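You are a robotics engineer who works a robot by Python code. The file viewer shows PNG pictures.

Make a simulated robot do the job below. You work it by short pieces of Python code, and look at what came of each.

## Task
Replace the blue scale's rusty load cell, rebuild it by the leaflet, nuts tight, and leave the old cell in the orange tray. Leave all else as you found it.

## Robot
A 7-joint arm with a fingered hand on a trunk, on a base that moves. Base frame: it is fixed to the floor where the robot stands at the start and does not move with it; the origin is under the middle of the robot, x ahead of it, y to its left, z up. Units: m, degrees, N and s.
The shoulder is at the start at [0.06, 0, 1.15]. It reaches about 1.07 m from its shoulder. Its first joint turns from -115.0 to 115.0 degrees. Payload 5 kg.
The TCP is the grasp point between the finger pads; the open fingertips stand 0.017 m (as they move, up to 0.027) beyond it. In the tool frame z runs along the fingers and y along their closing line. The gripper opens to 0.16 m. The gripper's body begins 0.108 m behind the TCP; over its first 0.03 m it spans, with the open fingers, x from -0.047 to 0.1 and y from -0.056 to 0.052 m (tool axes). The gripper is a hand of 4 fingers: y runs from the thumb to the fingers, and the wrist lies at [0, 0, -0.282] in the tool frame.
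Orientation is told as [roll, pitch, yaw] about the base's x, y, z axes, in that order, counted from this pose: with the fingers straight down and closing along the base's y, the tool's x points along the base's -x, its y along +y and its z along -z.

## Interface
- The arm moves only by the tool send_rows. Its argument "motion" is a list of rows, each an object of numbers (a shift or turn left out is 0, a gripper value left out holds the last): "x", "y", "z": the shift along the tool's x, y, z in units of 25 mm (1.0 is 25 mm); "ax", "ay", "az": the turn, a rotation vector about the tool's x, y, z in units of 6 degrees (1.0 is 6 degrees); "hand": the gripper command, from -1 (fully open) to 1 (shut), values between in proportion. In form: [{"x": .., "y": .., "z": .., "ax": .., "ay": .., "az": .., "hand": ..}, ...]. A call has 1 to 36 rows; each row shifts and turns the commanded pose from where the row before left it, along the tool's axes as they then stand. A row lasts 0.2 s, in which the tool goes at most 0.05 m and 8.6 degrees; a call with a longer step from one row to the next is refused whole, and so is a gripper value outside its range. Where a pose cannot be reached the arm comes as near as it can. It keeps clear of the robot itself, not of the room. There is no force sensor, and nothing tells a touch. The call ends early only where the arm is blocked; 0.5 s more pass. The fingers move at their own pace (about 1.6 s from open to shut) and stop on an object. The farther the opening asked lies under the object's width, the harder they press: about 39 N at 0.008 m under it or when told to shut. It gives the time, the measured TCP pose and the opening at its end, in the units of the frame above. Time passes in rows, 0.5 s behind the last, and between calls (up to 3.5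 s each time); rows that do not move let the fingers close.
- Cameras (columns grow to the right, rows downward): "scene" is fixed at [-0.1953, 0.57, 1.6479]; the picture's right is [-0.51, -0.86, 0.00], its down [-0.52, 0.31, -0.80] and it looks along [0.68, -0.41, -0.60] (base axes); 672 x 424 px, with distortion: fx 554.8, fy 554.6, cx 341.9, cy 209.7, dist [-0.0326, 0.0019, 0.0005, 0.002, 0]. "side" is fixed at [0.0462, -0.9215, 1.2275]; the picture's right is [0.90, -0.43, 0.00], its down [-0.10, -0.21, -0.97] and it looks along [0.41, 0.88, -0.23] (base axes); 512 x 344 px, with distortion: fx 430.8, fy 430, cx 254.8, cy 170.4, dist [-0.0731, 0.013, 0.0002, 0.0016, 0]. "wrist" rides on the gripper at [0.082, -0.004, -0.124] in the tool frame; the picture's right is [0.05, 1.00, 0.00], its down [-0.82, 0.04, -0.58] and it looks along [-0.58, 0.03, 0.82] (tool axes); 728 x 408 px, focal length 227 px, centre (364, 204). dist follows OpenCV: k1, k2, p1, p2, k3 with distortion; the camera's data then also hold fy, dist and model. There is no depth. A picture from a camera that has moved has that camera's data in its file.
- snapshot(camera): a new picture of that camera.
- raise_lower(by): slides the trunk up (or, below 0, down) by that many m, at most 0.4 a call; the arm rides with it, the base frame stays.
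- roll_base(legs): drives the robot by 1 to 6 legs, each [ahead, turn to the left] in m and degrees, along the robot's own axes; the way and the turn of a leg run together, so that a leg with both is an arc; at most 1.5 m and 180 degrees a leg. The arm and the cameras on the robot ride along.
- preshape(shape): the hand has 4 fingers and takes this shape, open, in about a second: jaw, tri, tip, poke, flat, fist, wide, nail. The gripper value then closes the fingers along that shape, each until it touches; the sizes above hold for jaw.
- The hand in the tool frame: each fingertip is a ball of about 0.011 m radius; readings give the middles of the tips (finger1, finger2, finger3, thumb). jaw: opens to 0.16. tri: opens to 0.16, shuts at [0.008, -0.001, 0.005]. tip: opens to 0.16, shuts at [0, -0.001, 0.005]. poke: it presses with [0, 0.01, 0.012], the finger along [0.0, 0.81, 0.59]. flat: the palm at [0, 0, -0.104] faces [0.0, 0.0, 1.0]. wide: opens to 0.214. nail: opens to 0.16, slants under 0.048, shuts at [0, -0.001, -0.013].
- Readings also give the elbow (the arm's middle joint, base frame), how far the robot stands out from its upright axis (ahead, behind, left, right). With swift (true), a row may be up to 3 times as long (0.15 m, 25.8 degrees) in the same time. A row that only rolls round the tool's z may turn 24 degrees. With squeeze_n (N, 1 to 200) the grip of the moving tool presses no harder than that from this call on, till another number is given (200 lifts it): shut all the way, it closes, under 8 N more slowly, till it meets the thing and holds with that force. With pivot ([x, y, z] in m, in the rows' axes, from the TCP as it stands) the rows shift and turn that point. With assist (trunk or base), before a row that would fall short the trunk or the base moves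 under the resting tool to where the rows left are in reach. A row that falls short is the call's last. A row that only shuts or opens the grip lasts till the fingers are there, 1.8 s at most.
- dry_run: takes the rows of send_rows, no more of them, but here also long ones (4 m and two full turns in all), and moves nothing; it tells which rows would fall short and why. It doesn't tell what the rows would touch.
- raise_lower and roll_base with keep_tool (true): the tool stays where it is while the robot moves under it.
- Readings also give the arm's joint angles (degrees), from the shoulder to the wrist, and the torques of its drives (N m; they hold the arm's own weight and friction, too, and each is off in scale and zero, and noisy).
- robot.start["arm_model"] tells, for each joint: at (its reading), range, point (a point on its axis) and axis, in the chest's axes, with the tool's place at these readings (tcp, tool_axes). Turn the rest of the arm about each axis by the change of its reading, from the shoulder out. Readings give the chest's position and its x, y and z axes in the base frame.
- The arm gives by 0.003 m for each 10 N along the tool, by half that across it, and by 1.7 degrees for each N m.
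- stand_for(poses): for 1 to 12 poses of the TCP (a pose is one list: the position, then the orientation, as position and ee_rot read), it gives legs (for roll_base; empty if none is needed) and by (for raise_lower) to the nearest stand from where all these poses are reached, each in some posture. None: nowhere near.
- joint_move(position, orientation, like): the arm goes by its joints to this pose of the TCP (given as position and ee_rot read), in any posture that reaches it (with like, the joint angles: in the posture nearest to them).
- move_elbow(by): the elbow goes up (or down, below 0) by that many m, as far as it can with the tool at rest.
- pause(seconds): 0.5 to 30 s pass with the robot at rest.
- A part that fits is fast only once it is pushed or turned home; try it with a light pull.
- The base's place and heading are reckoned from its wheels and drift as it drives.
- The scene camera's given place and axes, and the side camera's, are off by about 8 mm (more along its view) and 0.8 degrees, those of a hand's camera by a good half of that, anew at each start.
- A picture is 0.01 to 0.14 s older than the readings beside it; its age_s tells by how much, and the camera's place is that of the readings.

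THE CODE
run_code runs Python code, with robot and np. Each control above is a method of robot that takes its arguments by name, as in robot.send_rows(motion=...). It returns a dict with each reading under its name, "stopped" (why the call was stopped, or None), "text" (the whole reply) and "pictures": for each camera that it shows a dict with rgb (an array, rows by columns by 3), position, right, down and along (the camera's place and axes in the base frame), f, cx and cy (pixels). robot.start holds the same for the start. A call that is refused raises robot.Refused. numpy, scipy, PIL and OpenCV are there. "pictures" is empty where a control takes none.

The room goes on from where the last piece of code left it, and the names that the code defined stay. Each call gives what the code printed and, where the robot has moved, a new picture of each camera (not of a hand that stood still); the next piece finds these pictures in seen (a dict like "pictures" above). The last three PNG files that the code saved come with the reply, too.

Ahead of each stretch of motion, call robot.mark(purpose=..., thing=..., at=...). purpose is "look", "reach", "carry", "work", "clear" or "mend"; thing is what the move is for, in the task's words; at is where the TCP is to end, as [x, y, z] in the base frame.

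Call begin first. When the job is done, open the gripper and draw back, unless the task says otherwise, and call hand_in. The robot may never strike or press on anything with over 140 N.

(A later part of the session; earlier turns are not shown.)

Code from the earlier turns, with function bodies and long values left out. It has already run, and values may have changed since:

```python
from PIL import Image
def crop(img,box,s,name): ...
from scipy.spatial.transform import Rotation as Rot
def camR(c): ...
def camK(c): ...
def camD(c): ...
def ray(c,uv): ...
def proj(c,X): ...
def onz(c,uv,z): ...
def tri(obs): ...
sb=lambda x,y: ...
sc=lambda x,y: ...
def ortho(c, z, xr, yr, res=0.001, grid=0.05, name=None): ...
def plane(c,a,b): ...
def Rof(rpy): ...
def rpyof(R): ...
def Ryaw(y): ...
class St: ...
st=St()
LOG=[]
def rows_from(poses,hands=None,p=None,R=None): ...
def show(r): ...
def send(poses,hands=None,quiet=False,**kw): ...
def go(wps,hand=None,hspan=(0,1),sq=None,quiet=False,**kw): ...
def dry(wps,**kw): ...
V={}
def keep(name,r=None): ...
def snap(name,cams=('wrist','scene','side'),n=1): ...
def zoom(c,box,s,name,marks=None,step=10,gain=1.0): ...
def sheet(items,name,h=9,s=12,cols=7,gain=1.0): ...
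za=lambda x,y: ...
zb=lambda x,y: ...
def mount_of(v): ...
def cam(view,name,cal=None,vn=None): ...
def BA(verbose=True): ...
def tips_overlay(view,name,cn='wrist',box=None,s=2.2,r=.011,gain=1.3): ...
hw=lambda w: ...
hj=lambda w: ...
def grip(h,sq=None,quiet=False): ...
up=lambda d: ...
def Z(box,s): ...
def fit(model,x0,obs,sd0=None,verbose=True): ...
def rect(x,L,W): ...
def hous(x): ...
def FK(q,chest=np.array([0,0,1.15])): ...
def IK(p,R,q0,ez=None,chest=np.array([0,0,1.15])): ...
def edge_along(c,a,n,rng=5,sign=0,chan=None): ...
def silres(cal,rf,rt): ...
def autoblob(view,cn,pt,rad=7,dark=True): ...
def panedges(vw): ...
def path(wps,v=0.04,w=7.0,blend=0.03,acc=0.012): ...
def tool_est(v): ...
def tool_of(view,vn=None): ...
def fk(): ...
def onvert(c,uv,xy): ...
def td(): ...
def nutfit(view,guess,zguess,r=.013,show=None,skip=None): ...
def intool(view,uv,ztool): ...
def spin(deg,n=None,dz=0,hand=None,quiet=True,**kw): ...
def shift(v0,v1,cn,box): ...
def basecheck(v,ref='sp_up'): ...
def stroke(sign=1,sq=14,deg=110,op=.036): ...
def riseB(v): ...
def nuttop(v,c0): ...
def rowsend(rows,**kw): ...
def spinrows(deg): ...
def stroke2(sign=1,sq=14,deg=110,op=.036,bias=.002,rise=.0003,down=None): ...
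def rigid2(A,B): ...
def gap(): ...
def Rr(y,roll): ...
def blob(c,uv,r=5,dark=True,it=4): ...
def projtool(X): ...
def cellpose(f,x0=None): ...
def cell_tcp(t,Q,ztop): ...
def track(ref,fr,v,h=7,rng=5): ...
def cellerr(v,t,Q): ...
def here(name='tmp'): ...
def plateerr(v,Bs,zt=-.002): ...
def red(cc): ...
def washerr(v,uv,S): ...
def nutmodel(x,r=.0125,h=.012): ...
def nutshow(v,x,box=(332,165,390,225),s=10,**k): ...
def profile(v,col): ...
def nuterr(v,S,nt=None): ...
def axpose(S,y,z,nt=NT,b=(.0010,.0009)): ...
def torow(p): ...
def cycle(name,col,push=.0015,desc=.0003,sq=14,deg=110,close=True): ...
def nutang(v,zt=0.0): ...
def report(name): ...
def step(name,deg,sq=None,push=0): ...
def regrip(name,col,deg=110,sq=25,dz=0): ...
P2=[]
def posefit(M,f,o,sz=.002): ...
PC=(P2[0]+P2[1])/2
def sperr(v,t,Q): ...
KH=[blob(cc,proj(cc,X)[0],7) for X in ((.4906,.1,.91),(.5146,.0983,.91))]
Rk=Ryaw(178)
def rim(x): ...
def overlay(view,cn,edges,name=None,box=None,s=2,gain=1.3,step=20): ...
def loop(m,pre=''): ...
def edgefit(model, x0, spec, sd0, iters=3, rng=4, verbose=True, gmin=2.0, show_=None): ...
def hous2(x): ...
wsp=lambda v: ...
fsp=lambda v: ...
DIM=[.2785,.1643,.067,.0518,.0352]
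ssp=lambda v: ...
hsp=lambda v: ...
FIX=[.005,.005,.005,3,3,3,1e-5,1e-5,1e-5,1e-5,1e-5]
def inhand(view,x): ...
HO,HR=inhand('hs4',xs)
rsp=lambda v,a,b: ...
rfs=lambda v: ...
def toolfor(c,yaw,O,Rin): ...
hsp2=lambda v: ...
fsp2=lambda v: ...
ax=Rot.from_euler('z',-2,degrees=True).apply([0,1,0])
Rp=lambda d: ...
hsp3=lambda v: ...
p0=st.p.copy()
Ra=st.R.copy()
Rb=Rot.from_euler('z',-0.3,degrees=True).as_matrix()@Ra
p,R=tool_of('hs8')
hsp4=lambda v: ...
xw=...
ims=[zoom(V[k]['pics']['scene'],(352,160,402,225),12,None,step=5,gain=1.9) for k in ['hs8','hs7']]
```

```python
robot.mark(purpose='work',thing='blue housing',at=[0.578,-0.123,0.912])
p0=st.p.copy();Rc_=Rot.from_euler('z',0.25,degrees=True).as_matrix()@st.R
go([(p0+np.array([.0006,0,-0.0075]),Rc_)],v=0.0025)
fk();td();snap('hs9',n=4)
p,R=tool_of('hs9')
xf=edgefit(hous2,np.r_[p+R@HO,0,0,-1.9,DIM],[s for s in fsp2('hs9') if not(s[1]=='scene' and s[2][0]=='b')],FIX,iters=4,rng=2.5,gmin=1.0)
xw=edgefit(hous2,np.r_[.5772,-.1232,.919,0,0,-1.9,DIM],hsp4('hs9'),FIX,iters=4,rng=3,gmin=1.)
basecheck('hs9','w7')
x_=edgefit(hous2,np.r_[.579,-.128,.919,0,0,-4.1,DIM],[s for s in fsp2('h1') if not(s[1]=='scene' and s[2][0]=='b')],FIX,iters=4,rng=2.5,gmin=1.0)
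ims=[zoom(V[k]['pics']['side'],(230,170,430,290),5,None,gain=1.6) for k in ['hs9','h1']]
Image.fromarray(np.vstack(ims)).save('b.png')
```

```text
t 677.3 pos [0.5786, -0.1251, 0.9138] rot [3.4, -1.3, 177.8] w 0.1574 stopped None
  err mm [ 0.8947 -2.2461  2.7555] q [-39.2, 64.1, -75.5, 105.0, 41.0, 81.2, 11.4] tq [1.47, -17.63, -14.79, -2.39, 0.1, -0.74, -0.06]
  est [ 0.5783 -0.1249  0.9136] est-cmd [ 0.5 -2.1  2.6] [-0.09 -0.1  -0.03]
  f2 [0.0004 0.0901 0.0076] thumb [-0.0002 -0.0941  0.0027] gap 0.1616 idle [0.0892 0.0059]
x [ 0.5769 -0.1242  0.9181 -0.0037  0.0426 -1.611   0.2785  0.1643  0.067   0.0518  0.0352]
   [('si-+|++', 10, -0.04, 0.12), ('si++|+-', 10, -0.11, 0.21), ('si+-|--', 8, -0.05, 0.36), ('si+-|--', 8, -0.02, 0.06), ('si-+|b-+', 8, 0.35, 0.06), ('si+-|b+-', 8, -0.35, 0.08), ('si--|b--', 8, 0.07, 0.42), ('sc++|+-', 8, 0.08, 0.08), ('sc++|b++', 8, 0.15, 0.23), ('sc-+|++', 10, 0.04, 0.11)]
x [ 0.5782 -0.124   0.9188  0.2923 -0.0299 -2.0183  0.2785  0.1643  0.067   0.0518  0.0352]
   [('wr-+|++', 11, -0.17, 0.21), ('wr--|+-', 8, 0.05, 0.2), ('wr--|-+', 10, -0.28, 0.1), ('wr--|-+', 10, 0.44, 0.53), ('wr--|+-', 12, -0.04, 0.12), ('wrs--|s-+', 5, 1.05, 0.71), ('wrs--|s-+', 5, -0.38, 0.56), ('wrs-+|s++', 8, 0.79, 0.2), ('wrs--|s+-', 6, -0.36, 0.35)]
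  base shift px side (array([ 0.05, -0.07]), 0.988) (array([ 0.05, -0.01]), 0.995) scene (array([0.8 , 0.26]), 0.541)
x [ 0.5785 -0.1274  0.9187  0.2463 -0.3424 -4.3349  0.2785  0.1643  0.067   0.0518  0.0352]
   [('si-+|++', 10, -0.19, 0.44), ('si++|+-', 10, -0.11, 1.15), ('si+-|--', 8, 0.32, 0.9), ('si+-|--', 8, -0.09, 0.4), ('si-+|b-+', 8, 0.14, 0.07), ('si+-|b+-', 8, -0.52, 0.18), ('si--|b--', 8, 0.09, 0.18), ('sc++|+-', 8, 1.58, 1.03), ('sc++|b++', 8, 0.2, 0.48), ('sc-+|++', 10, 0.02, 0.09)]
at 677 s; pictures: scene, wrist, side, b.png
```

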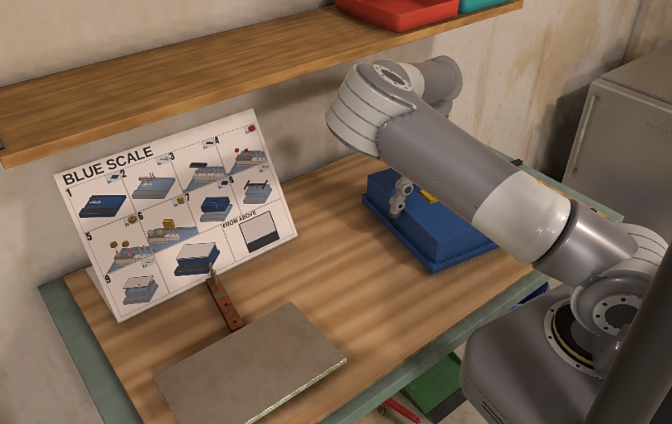

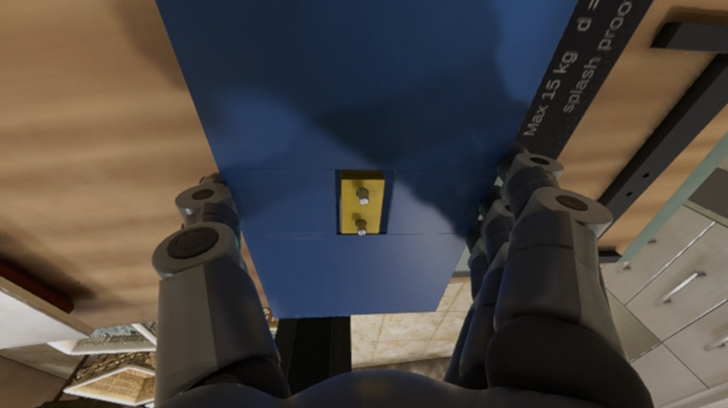

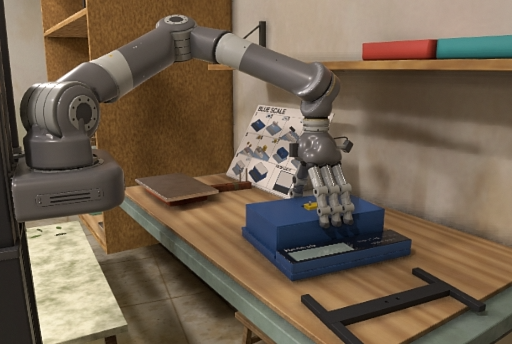

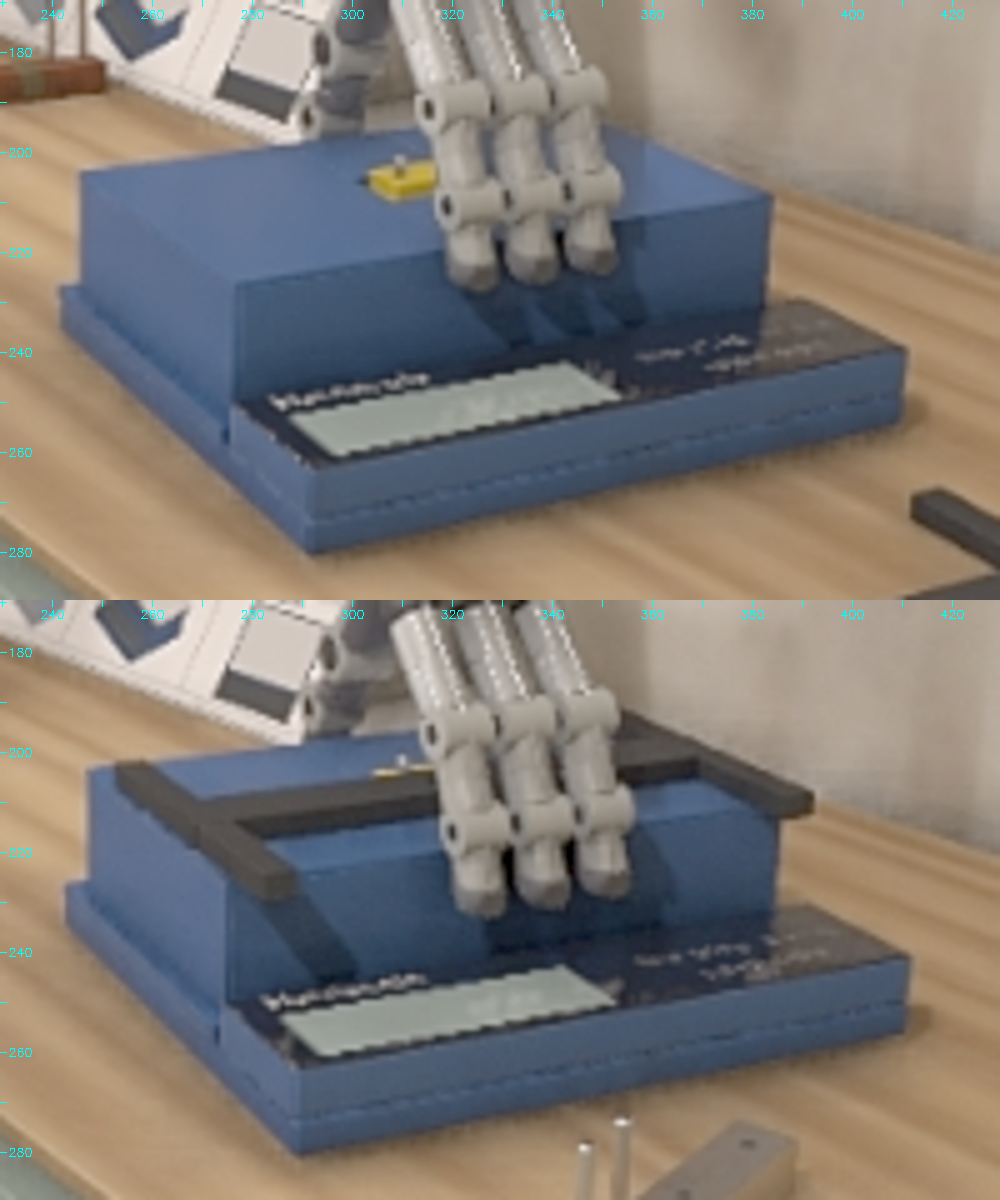

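```python
robot.mark(purpose='clear',thing='blue housing',at=[0.578,-0.123,0.965])
p0=st.p.copy();Ra=st.R.copy()
send([(p0+up(.002),Ra),(p0+up(.004),Ra),(p0+up(.004),Ra)],[hw(.18),hw(.195),hw(.195)],quiet=True)
td()
robot.mark(purpose='reach',thing='carrier',at=[0.540,-0.432,0.8428])
go([((0.578,-0.123,0.985),Rk,0.03),((0.548,-0.40,0.975),Rk),((0.540,-0.432,0.90),Rk)],v=0.042,blend=0.04)
r=robot.preshape(shape='nail');st.last=r;st.hand=-1;LOG.append(r)
snap('kk0',n=3);fk()
v='kk0'
fsp3=lambda v:[(v,'side','-+','++',.05,.9,16),(v,'side','++','+-',.1,.95,10),(v,'side','+-','--',.03,.6,12),(v,'side','-+','b-+',.1,.8,8),(v,'side','--','b--',.1,.8,8),(v,'scene','++','+-',.05,.9,12),(v,'scene','++','b++',.15,.85,8),(v,'scene','-+','++',.05,.5,10),(v,'scene','--','-+',.1,.9,10)]
XHS=edgefit(hous2,np.r_[.578,-.124,.9185,0,0,-1.9,DIM],fsp3(v),FIX,iters=4,rng=2.5,gmin=1.0)
basecheck(v,'w7')
zoom(V[v]['pics']['scene'],(340,130,560,290),5,'a.png',gain=1.4);
```

```text
f2 [ 0.0005  0.1058 -0.0042] thumb [ 0.0001 -0.1091 -0.0064] gap 0.1923 idle [ 0.1071 -0.0036]
t 681.6 pos [0.5403, -0.4344, 0.8983] rot [-0.1, 0.0, 178.1] w 0.1949 stopped None
  err mm [ 0.3 -2.4 -1.7] q [6.0, 67.2, -65.5, 79.9, 37.0, 85.7, -9.5] tq [-0.06, -24.27, -17.74, -3.8, 0.05, -0.3, -0.03]
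  est [ 0.5401 -0.4347  0.8979] est-cmd [ 0.1 -2.7 -2.1] [0.02 0.   0.09]
x [ 0.5759 -0.1244  0.9177  0.277  -0.5582 -1.4588  0.2785  0.1643  0.067   0.0518  0.0352]
   [('si-+|++', 16, 0.21, 0.42), ('si++|+-', 10, -0.2, 0.77), ('si+-|--', 12, -0.23, 0.87), ('si-+|b-+', 8, 0.6, 0.15), ('si--|b--', 8, 0.17, 0.24), ('sc++|+-', 12, -0.03, 0.12), ('sc++|b++', 8, -0.0, 0.15), ('sc-+|++', 10, 0.03, 0.16), ('sc--|-+', 10, 0.53, 0.27)]
  base shift px side (array([ 0.07, -0.05]), 0.988) (array([-3.6 ,  0.75]), 0.841) scene (array([0.76, 0.24]), 0.571)
at 683 s; pictures: scene, wrist, side, a.png
```

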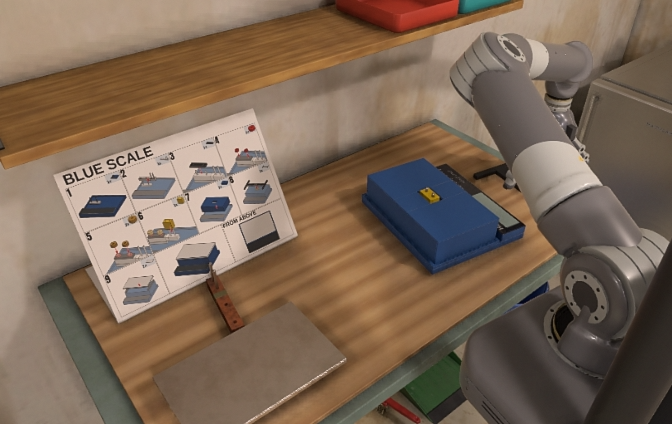

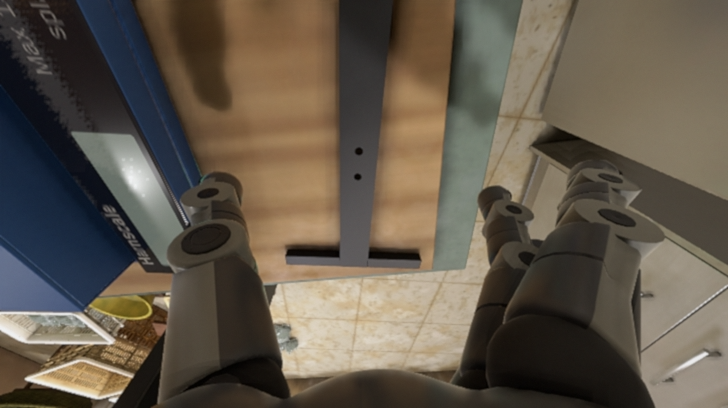

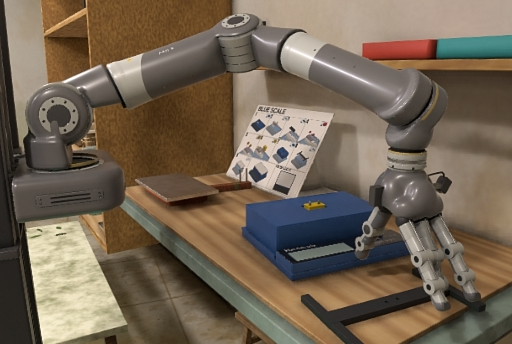

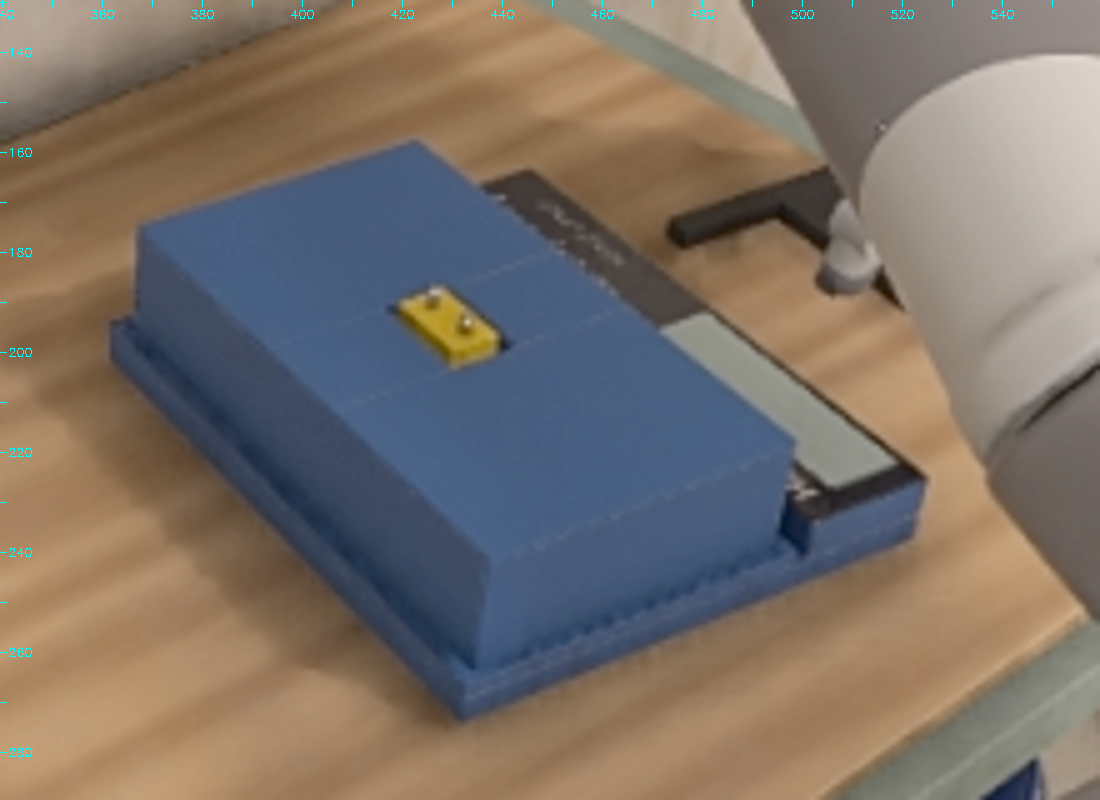

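```python
cw=cam('kk0','wrist')
hs_=[blob(cw,uv,5) for uv in [(357.5,176.5),(359,151)]];print(hs_)
H=[onz(cw,h[:2] if np.ndim(h[0])==0 else h[0],0.8435) for h in hs_];print(H,np.mean(H,0),np.linalg.norm(H[0]-H[1]),np.degrees(np.arctan2(*(H[1]-H[0])[1::-1])))
for k in ['k1','k2','k3','k4','k5']:
    p,R=tool_of(k);print(k,p,V[k]['pc'],rpyof(R),V[k]['tips'][[1,3]].ravel())
print(KH)
```

```text
[array([357.2302, 176.4323]), array([358.4308, 150.9192])]
[array([ 0.5274, -0.4292,  0.8435]), array([ 0.5514, -0.4301,  0.8435])] [ 0.5394 -0.4297  0.8435] 0.023930478138347002 -2.1637646998508413
k1 [0.5016 0.0965 0.9069] [0.5024 0.0968 0.9082] [ -0.0188  -0.121  176.111 ] [ 0.0001  0.0274 -0.0133 -0.0005 -0.0352 -0.0095]
k2 [0.5017 0.0965 0.9071] [0.5024 0.0968 0.9082] [ -0.0304  -0.0822 176.1096] [-0.0003  0.0188 -0.0109  0.0002 -0.0275 -0.0132]
k3 [0.5019 0.0963 0.9221] [0.5024 0.0968 0.9232] [ -0.0248  -0.047  176.1106] [-0.0003  0.0188 -0.0109  0.0002 -0.0275 -0.0132]
k4 [ 0.5397 -0.4331  0.8427] [ 0.54   -0.432   0.8455] [ -0.1067  -0.1187 177.9288] [-0.0003  0.0188 -0.0109  0.0002 -0.0275 -0.0132]
k5 [ 0.5385 -0.4322  0.8413] [ 0.54   -0.432   0.8428] [ -0.1329  -0.0962 177.9232] [-0.0003  0.0331 -0.0116 -0.0002 -0.0356 -0.0144]
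[array([358.6274, 216.3491]), array([360.2516, 186.0483])]
at 683 s; pictures: none, as the robot has not moved
```

```python
robot.mark(purpose='reach',thing='carrier',at=[0.5395,-0.4315,0.8428])
go([((0.5397,-0.4313,0.862),Rk,0.009),((0.5397,-0.4313,0.8430),Rk,0.005)],hand=hj(0.045),hspan=(0,.7),sq=15)
fk();td();snap('kk1');print(np.array(st.last['fingertips']))
cw=cam('kk1','wrist');hs_=[blob(cw,uv,6) for uv in KH];print(hs_,[intool('kk1',h,-0.0025)*1000 for h in hs_])
for k in ['k2','k3','k4']: print(V[k]['tips'][[0,2]].ravel())
```

```text
t 685.6 pos [0.5393, -0.4329, 0.8405] rot [0.0, 0.0, 178.1] w 0.0461 stopped None
  err mm [-0.4 -1.6 -2.5] q [6.5, 71.9, -63.3, 80.4, 42.9, 80.9, -9.1] tq [0.83, -24.56, -17.32, -3.24, 0.04, -0.32, -0.06]
  est [ 0.5399 -0.4329  0.8401] est-cmd [ 0.2 -1.6 -2.9] [0.01 0.01 0.11]
  f2 [ 0.0002  0.031  -0.0122] thumb [ 0.0001 -0.0362 -0.0124] gap 0.0446 idle [ 0.125  -0.0159]
[[ 0.0305  0.125  -0.0159]
 [ 0.0002  0.031  -0.0122]
 [-0.0299  0.1251 -0.015 ]
 [ 0.0001 -0.0362 -0.0124]]
[array([357.9664, 216.4703]), array([359.5264, 186.4609])] [array([-12.5383,  -3.6039,  -2.5   ]), array([11.3516, -3.5599, -2.5   ])]
[ 0.0297  0.1114 -0.0053 -0.0308  0.1099 -0.0022]
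[ 0.0307  0.095   0.0048 -0.0298  0.0952  0.0038]
[ 0.0307  0.095   0.0048 -0.0298  0.0952  0.0038]
at 686 s; pictures: scene, wrist, side
```

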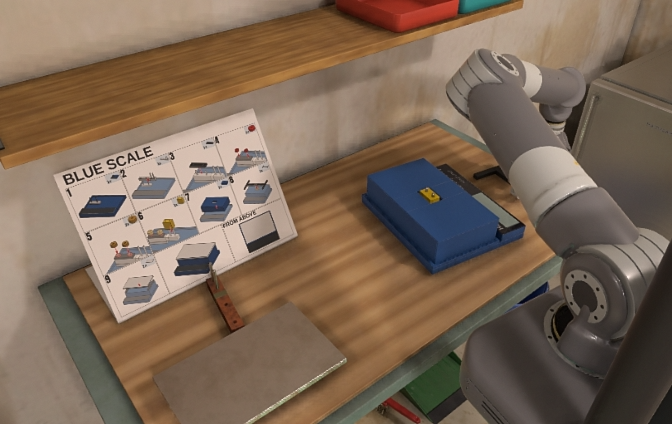

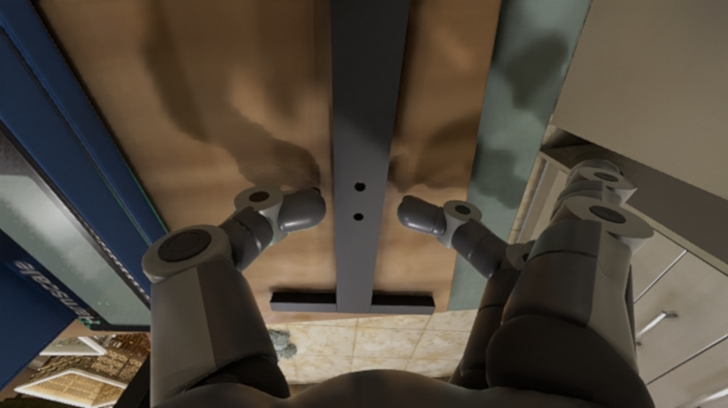

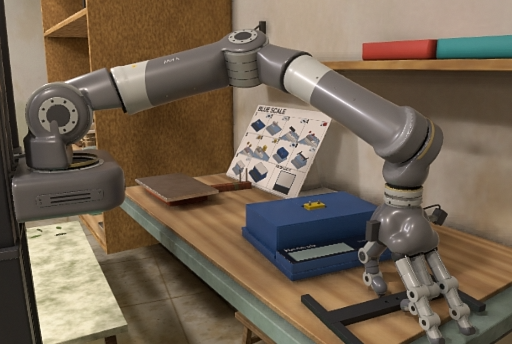

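```python
print(onz(cw,(552,130),0.832),onz(cw,(520,250),0.832))
grip(1.0,15);td()
robot.mark(purpose='carry',thing='carrier',at=[0.578,-0.1255,0.931])
go([(st.p+up(0.024),Rk)],v=0.008)
fk();td();snap('kk2',n=3)
cw=cam('kk2','wrist');hs_=[blob(cw,uv,6,dark=True) for uv in KH];print(hs_,[intool('kk2',h,-0.0025)*1000 for h in hs_])
zoom(cw,(250,140,470,330),5,'a.png',gain=1.6);zoom(V['kk2']['pics']['side'],(280,220,512,344),5,'b.png',gain=1.5);
```

```text
[ 0.5851 -0.5422  0.832 ] [ 0.4852 -0.5655  0.832 ]
t 687.5 pos [0.5394, -0.4325, 0.8409] rot [-0.1, 0.0, 178.1] w 0.0204 stopped None
  err mm [-0.3 -1.2 -2.1] q [6.6, 71.9, -63.3, 80.4, 42.9, 81.0, -9.2] tq [1.15, -24.73, -16.97, -3.14, -0.05, -0.58, -0.06]
  tips [[0.0293, 0.1043, 0.001], [-0.0002, 0.0194, -0.0111], [-0.029, 0.1095, -0.0031], [0.0002, -0.0274, -0.0128]]
  f2 [-0.0002  0.0194 -0.0111] thumb [ 0.0002 -0.0274 -0.0128] gap 0.0242 idle [0.1043 0.001 ]
t 688.9 pos [0.5398, -0.4314, 0.8659] rot [0.0, 0.0, 178.1] w 0.0193 stopped None
  err mm [ 0.1 -0.1 -1.1] q [6.1, 69.6, -64.1, 81.0, 40.5, 82.4, -9.3] tq [1.38, -25.06, -17.92, -4.34, -0.06, -0.18, 0.05]
  est [ 0.5392 -0.432   0.8649] est-cmd [-0.5 -0.7 -2.1] [0.01 0.   0.08]
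  f2 [-0.0002  0.0194 -0.0111] thumb [ 0.0002 -0.0274 -0.0128] gap 0.0242 idle [0.105  0.0005]
[array([357.6313, 215.77  ]), array([359.1694, 185.6342])] [array([-11.9408,  -3.8567,  -2.5   ]), array([11.9377, -3.808 , -2.5   ])]
at 689 s; pictures: scene, wrist, side, a.png, b.png
```

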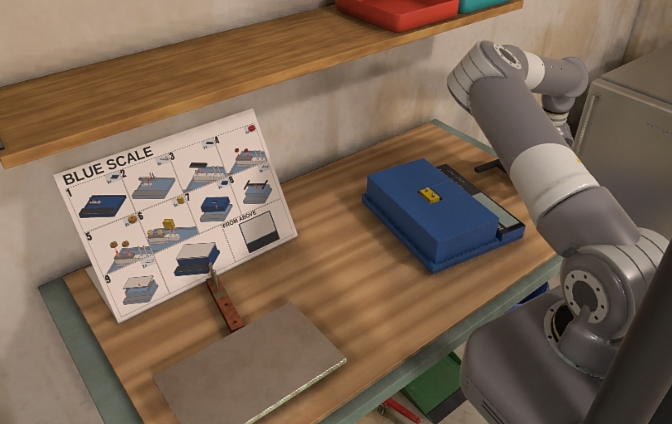

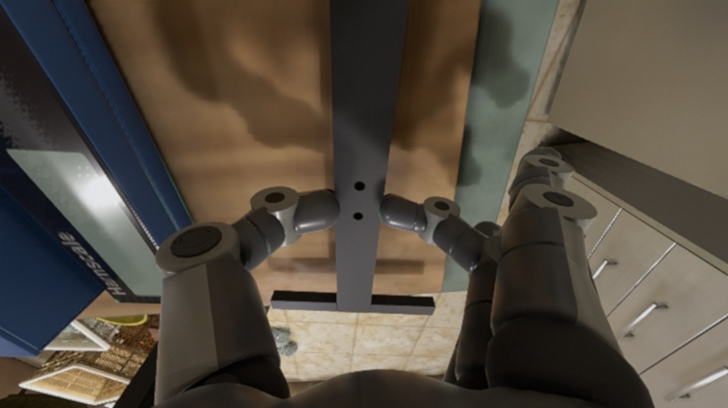

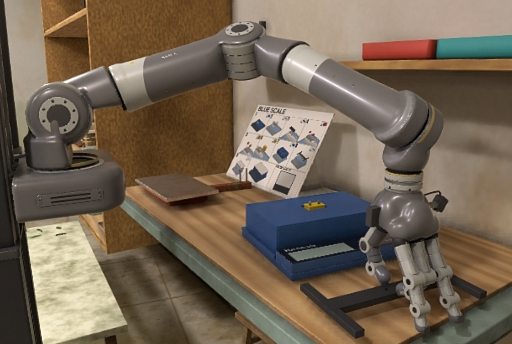

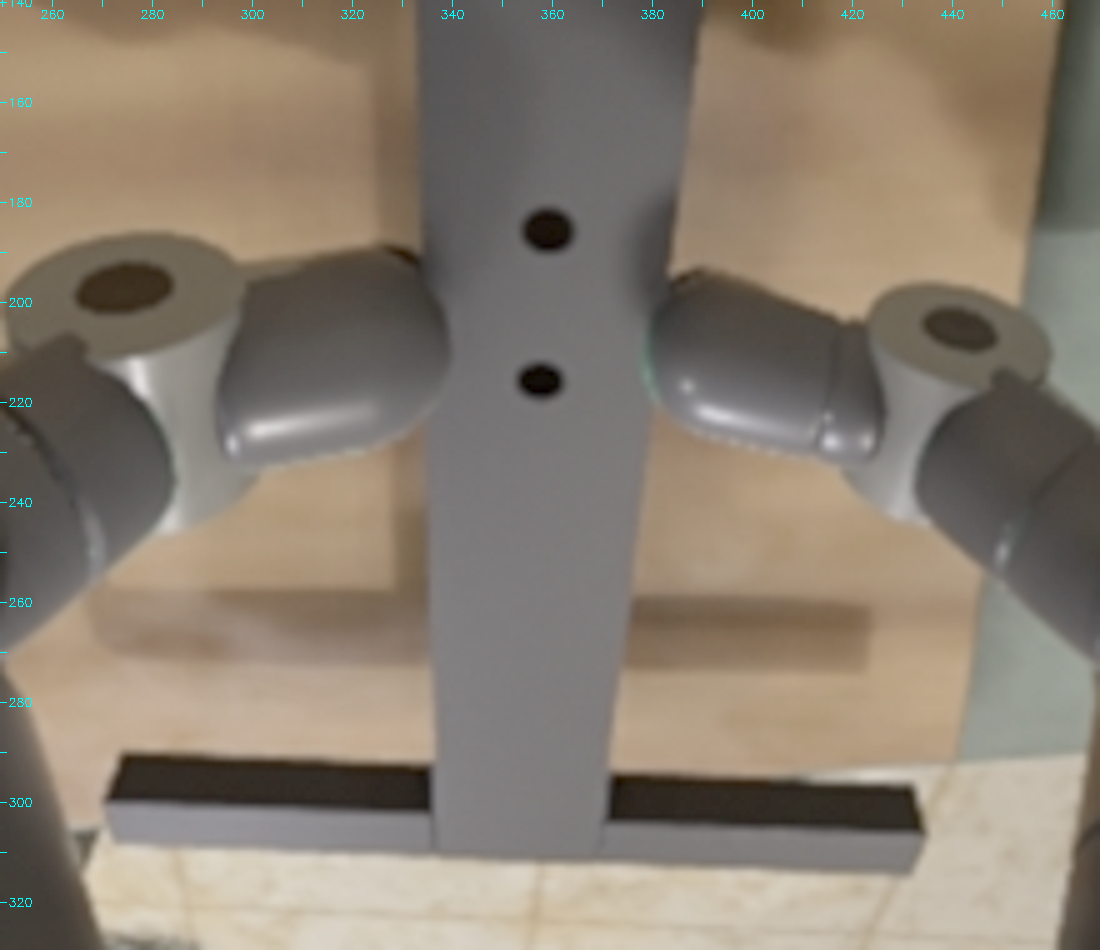

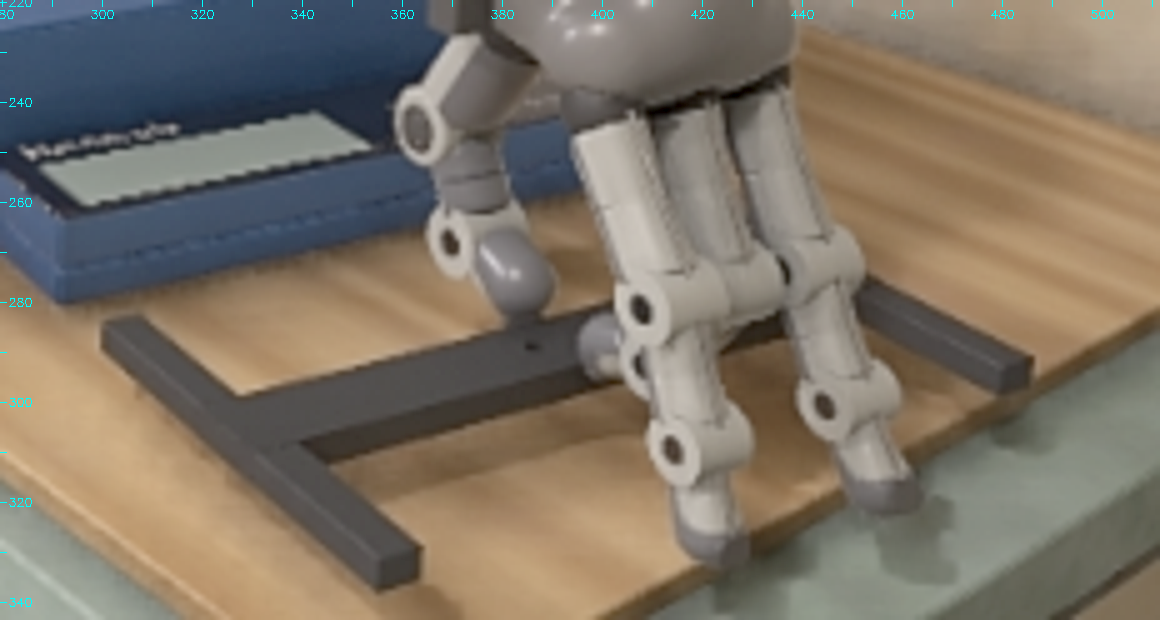

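```python
def carr(x): # c(3), rpy(3), L(outer), barW, armLen, armW, T
    Rm=Rot.from_euler('xyz',x[3:6],degrees=True).as_matrix();P=lambda a,b,c=0:x[:3]+Rm@np.array([a,b,c]);L,W,A,w,T=x[6:11];m={}
    for sa,a in (('-',-1),('+',1)):
        for sb,b in (('-',-1),('+',1)):
            m['r'+sa+sb]=P(a*L/2,b*W/2);m['o'+sa+sb]=P(a*L/2,b*A/2);m['i'+sa+sb]=P(a*(L/2-w),b*A/2);m['d'+sa+sb]=P(a*(L/2-w),b*A/2,-T);m['e'+sa+sb]=P(a*L/2,b*A/2,-T)
        m['h'+sa]=P(a*.012,0)
    return m
def csp(v,mid=False):
    s=[(v,'wrist','r--','r+-',.1,.4,12),(v,'wrist','r-+','r++',.1,.4,12),(v,'wrist','r--','r+-',.62,.9,14),(v,'wrist','r-+','r++',.62,.9,14),(v,'wrist','o--','o-+',.05,.95,20),(v,'wrist','i--','i-+',.05,.35,8),(v,'wrist','i--','i-+',.65,.95,8),(v,'wrist','d--','d-+',.05,.35,8),(v,'wrist','d--','d-+',.65,.95,8),(v,'wrist','i--','d--',.3,.7,3),(v,'wrist','i-+','d-+',.3,.7,3),(v,'wrist','i--','o--',.3,.7,3),(v,'wrist','i-+','o-+',.3,.7,3)]
    return s
def carr_h(view,holes):
    # model with holes pinned: returns model func adding hole residual through priors
    pass
c0=np.r_[.5394,-.4297,.8435,0,0,-2.0,.272,.0325,.162,.014,.0115]
xk0=edgefit(carr,c0,csp('kk0'),[1e-5,.003,1e-5,1e-3,1e-3,2,.01,.003,.01,.005,.003],iters=4,rng=3.5)
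cw=cam('kk1','wrist');hh=np.mean([onz(cw,blob(cw,uv,6),.8435) for uv in KH],0);print(hh)
xk1=edgefit(carr,np.r_[hh,0,0,xk0[5:]],csp('kk1'),[1e-5,.003,1e-5,1e-3,1e-3,2,.01,.003,.01,.005,.003],iters=4,rng=3.5)
CD=xk1[6:]
cw=cam('kk2','wrist');p,R=tool_of('kk2');hh=np.mean([p+R@intool('kk2',h,-0.003) for h in hs_],0)
xk2=edgefit(carr,np.r_[hh,0,0,-1.9,CD],csp('kk2'),[.003,.003,.003,3,3,2]+[1e-5]*5,iters=4,rng=3.5)
m=carr(xk2);print(proj(cw,np.array([m['h-'],m['h+']])),hs_)
print(inhand('kk2',xk2)[0]*1000,inhand('kk1',xk1)[0]*1000)
overlay('kk2','wrist',loop(m,'r')+loop(m,'o')+loop(m,'i')+loop(m,'d'),'a.png',box=(250,0,470,330),s=4,gain=1.6);
```

```text
x [ 0.5394 -0.4297  0.8435  0.      0.     -2.1223  0.2675  0.0321  0.1584  0.0153  0.0118]
   [('wrr--|r+-', 12, -0.0, 0.21), ('wrr-+|r++', 12, 0.07, 0.45), ('wrr--|r+-', 13, -0.0, 0.17), ('wrr-+|r++', 13, -0.02, 0.13), ('wro--|o-+', 20, -0.06, 0.14), ('wri--|i-+', 8, -0.1, 0.11), ('wri--|i-+', 8, -0.0, 0.12), ('wrd--|d-+', 8, -0.06, 0.14), ('wrd--|d-+', 8, 0.07, 0.36), ('wri--|d--', 3, 0.18, 0.03), ('wri-+|d-+', 3, -0.31, 0.12), ('wri--|o--', 3, 0.47, 0.03), ('wri-+|o-+', 3, -0.15, 0.09)]
[ 0.5397 -0.4295  0.8435]
x [ 0.5397 -0.4295  0.8435  0.      0.     -2.1132  0.2662  0.0321  0.1578  0.0154  0.0114]
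   [('wrr--|r+-', 12, -0.03, 0.24), ('wrr-+|r++', 12, 0.23, 0.65), ('wrr--|r+-', 12, 0.06, 0.15), ('wrr-+|r++', 12, -0.15, 0.14), ('wro--|o-+', 20, -0.04, 0.4), ('wri--|i-+', 8, -0.22, 0.14), ('wri--|i-+', 8, 0.05, 0.13), ('wrd--|d-+', 8, -0.05, 0.22), ('wrd--|d-+', 8, 0.09, 0.56), ('wri--|d--', 3, 0.19, 0.05), ('wri-+|d-+', 3, -0.46, 0.08), ('wri--|o--', 3, 0.39, 0.08), ('wri-+|o-+', 3, -0.23, 0.04)]
x [ 0.5383 -0.4283  0.8671 -0.8576 -0.0483 -2.0195  0.2662  0.0321  0.1578  0.0154  0.0113]
   [('wrr--|r+-', 12, 0.11, 0.21), ('wrr-+|r++', 12, 0.04, 0.27), ('wrr--|r+-', 12, -0.0, 0.19), ('wrr-+|r++', 12, -0.02, 0.05), ('wro--|o-+', 20, -0.28, 0.17), ('wri--|i-+', 8, -0.13, 0.1), ('wri--|i-+', 8, -0.08, 0.09), ('wrd--|d-+', 8, 0.53, 0.16), ('wrd--|d-+', 8, 0.42, 0.13), ('wri--|d--', 3, 0.03, 0.05), ('wri-+|d-+', 3, -0.09, 0.06), ('wri--|o--', 3, 0.45, 0.08), ('wri-+|o-+', 3, -0.38, 0.16)]
[[357.6715 216.5456]
 [359.2061 186.5466]] [array([357.6313, 215.77  ]), array([359.1694, 185.6342])]
[-0.9615 -3.7744 -2.0765] [-0.0051 -3.5735 -3.3528]
at 689 s; pictures: a.png
```

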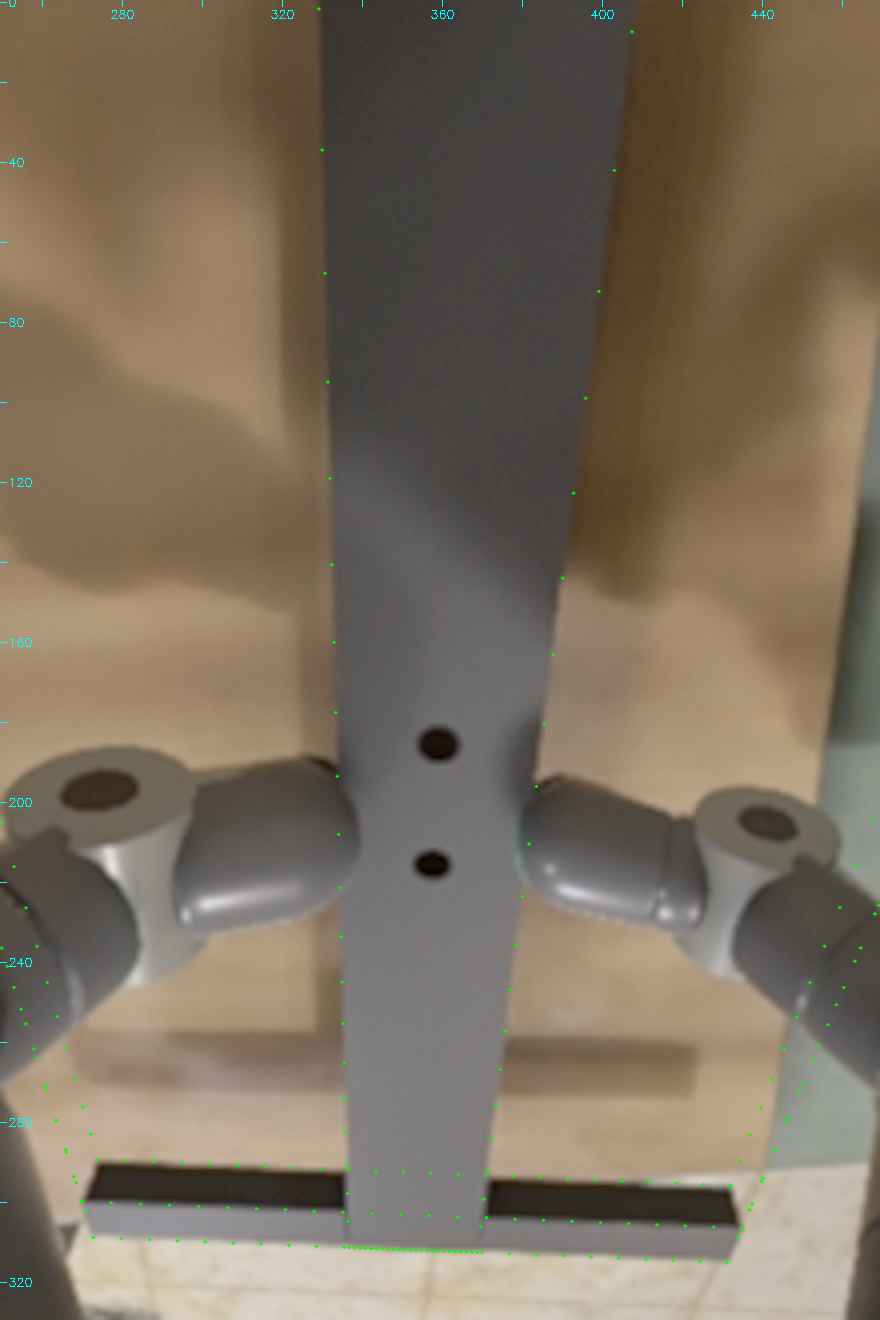

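```python
cw9=cam('hs9','wrist')
sheet([('p',cw9,(361.3,231)),('p',cw9,(363.5,200.5))],None or 'b.png',h=10,s=20,cols=2,gain=1.3)
for v,uvs in [('hs5',[(360.7,219.6),(362.3,189.8)]),('hs7',[(363.0,228.7),(365.3,198.0)]),('v6',[(366.0,226.5),(368.5,195.2)])]:
    print(v,[onz(cam(v,'wrist'),uv,.9325).round(4) for uv in uvs])
KO=np.array([-.0003,-.0038,-.0021]);KR=inhand('kk2',np.r_[xk2[:3],-.8,-.1,xk2[5]])[1]
pT,RT=toolfor([PC[0],PC[1],0.9325+0.004+0.0114],-1.8,KO,KR);print(PC,pT,rpyof(RT))
pe,Re=tool_of('kk2');RKc=(Re@st.R.T).T@RT
robot.mark(purpose='carry',thing='carrier',at=[0.578,-0.126,0.931])
go([((0.543,-0.415,0.935),Rk,0.025),((0.555,-0.31,0.975),RKc),((pT[0],pT[1],0.975),RKc),(pT+np.array([0,0.0008,0.002]),RKc,0.01)],v=0.03,acc=0.008,blend=0.025)
fk();td();snap('kk3',n=4)
cw=cam('kk3','wrist');hs_=[blob(cw,uv,6) for uv in KH];print(hs_)
p,R=tool_of('kk3');print('holes',[(p+R@intool('kk3',h,-.0021)).round(4) for h in hs_],P2)
zoom(cw,(240,110,480,330),5,'a.png',gain=1.7);zoom(V['kk3']['pics']['side'],(250,170,400,240),8,'c.png',gain=1.5);
```

```text
hs5 [array([ 0.566 , -0.1218,  0.9325]), array([ 0.5899, -0.1225,  0.9325])]
hs7 [array([ 0.5661, -0.1218,  0.9325]), array([ 0.5902, -0.1227,  0.9325])]
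v6 [array([ 0.5664, -0.1222,  0.9325]), array([ 0.5901, -0.123 ,  0.9325])]
[ 0.5781 -0.1222  0.9325] [ 0.5783 -0.126   0.9457] [ -0.8235  -0.1333 178.3112]
t 693.0 pos [0.5786, -0.1281, 0.9463] rot [-1.1, -0.1, 178.1] w 0.0184 stopped None
  err mm [ 0.2701 -2.8902 -1.4449] q [-36.8, 59.0, -75.6, 104.3, 37.6, 84.9, 8.7] tq [1.06, -19.15, -18.44, -3.81, 0.19, -0.28, -0.07]
  est [ 0.5789 -0.1269  0.9464] est-cmd [ 0.6 -1.7 -1.4] [ 0.3   0.04 -0.15]
  f2 [-0.0003  0.0199 -0.0098] thumb [ 0.0002 -0.0274 -0.0128] gap 0.0247 idle [0.105  0.0005]
[array([358.6279, 215.421 ]), array([360.3103, 185.6175])]
holes [array([ 0.5669, -0.1234,  0.9485]), array([ 0.5906, -0.1243,  0.9485])] [array([ 0.566 , -0.1219,  0.9325]), array([ 0.5903, -0.1226,  0.9325])]
at 693 s; pictures: scene, wrist, side, b.png, a.png, c.png
```

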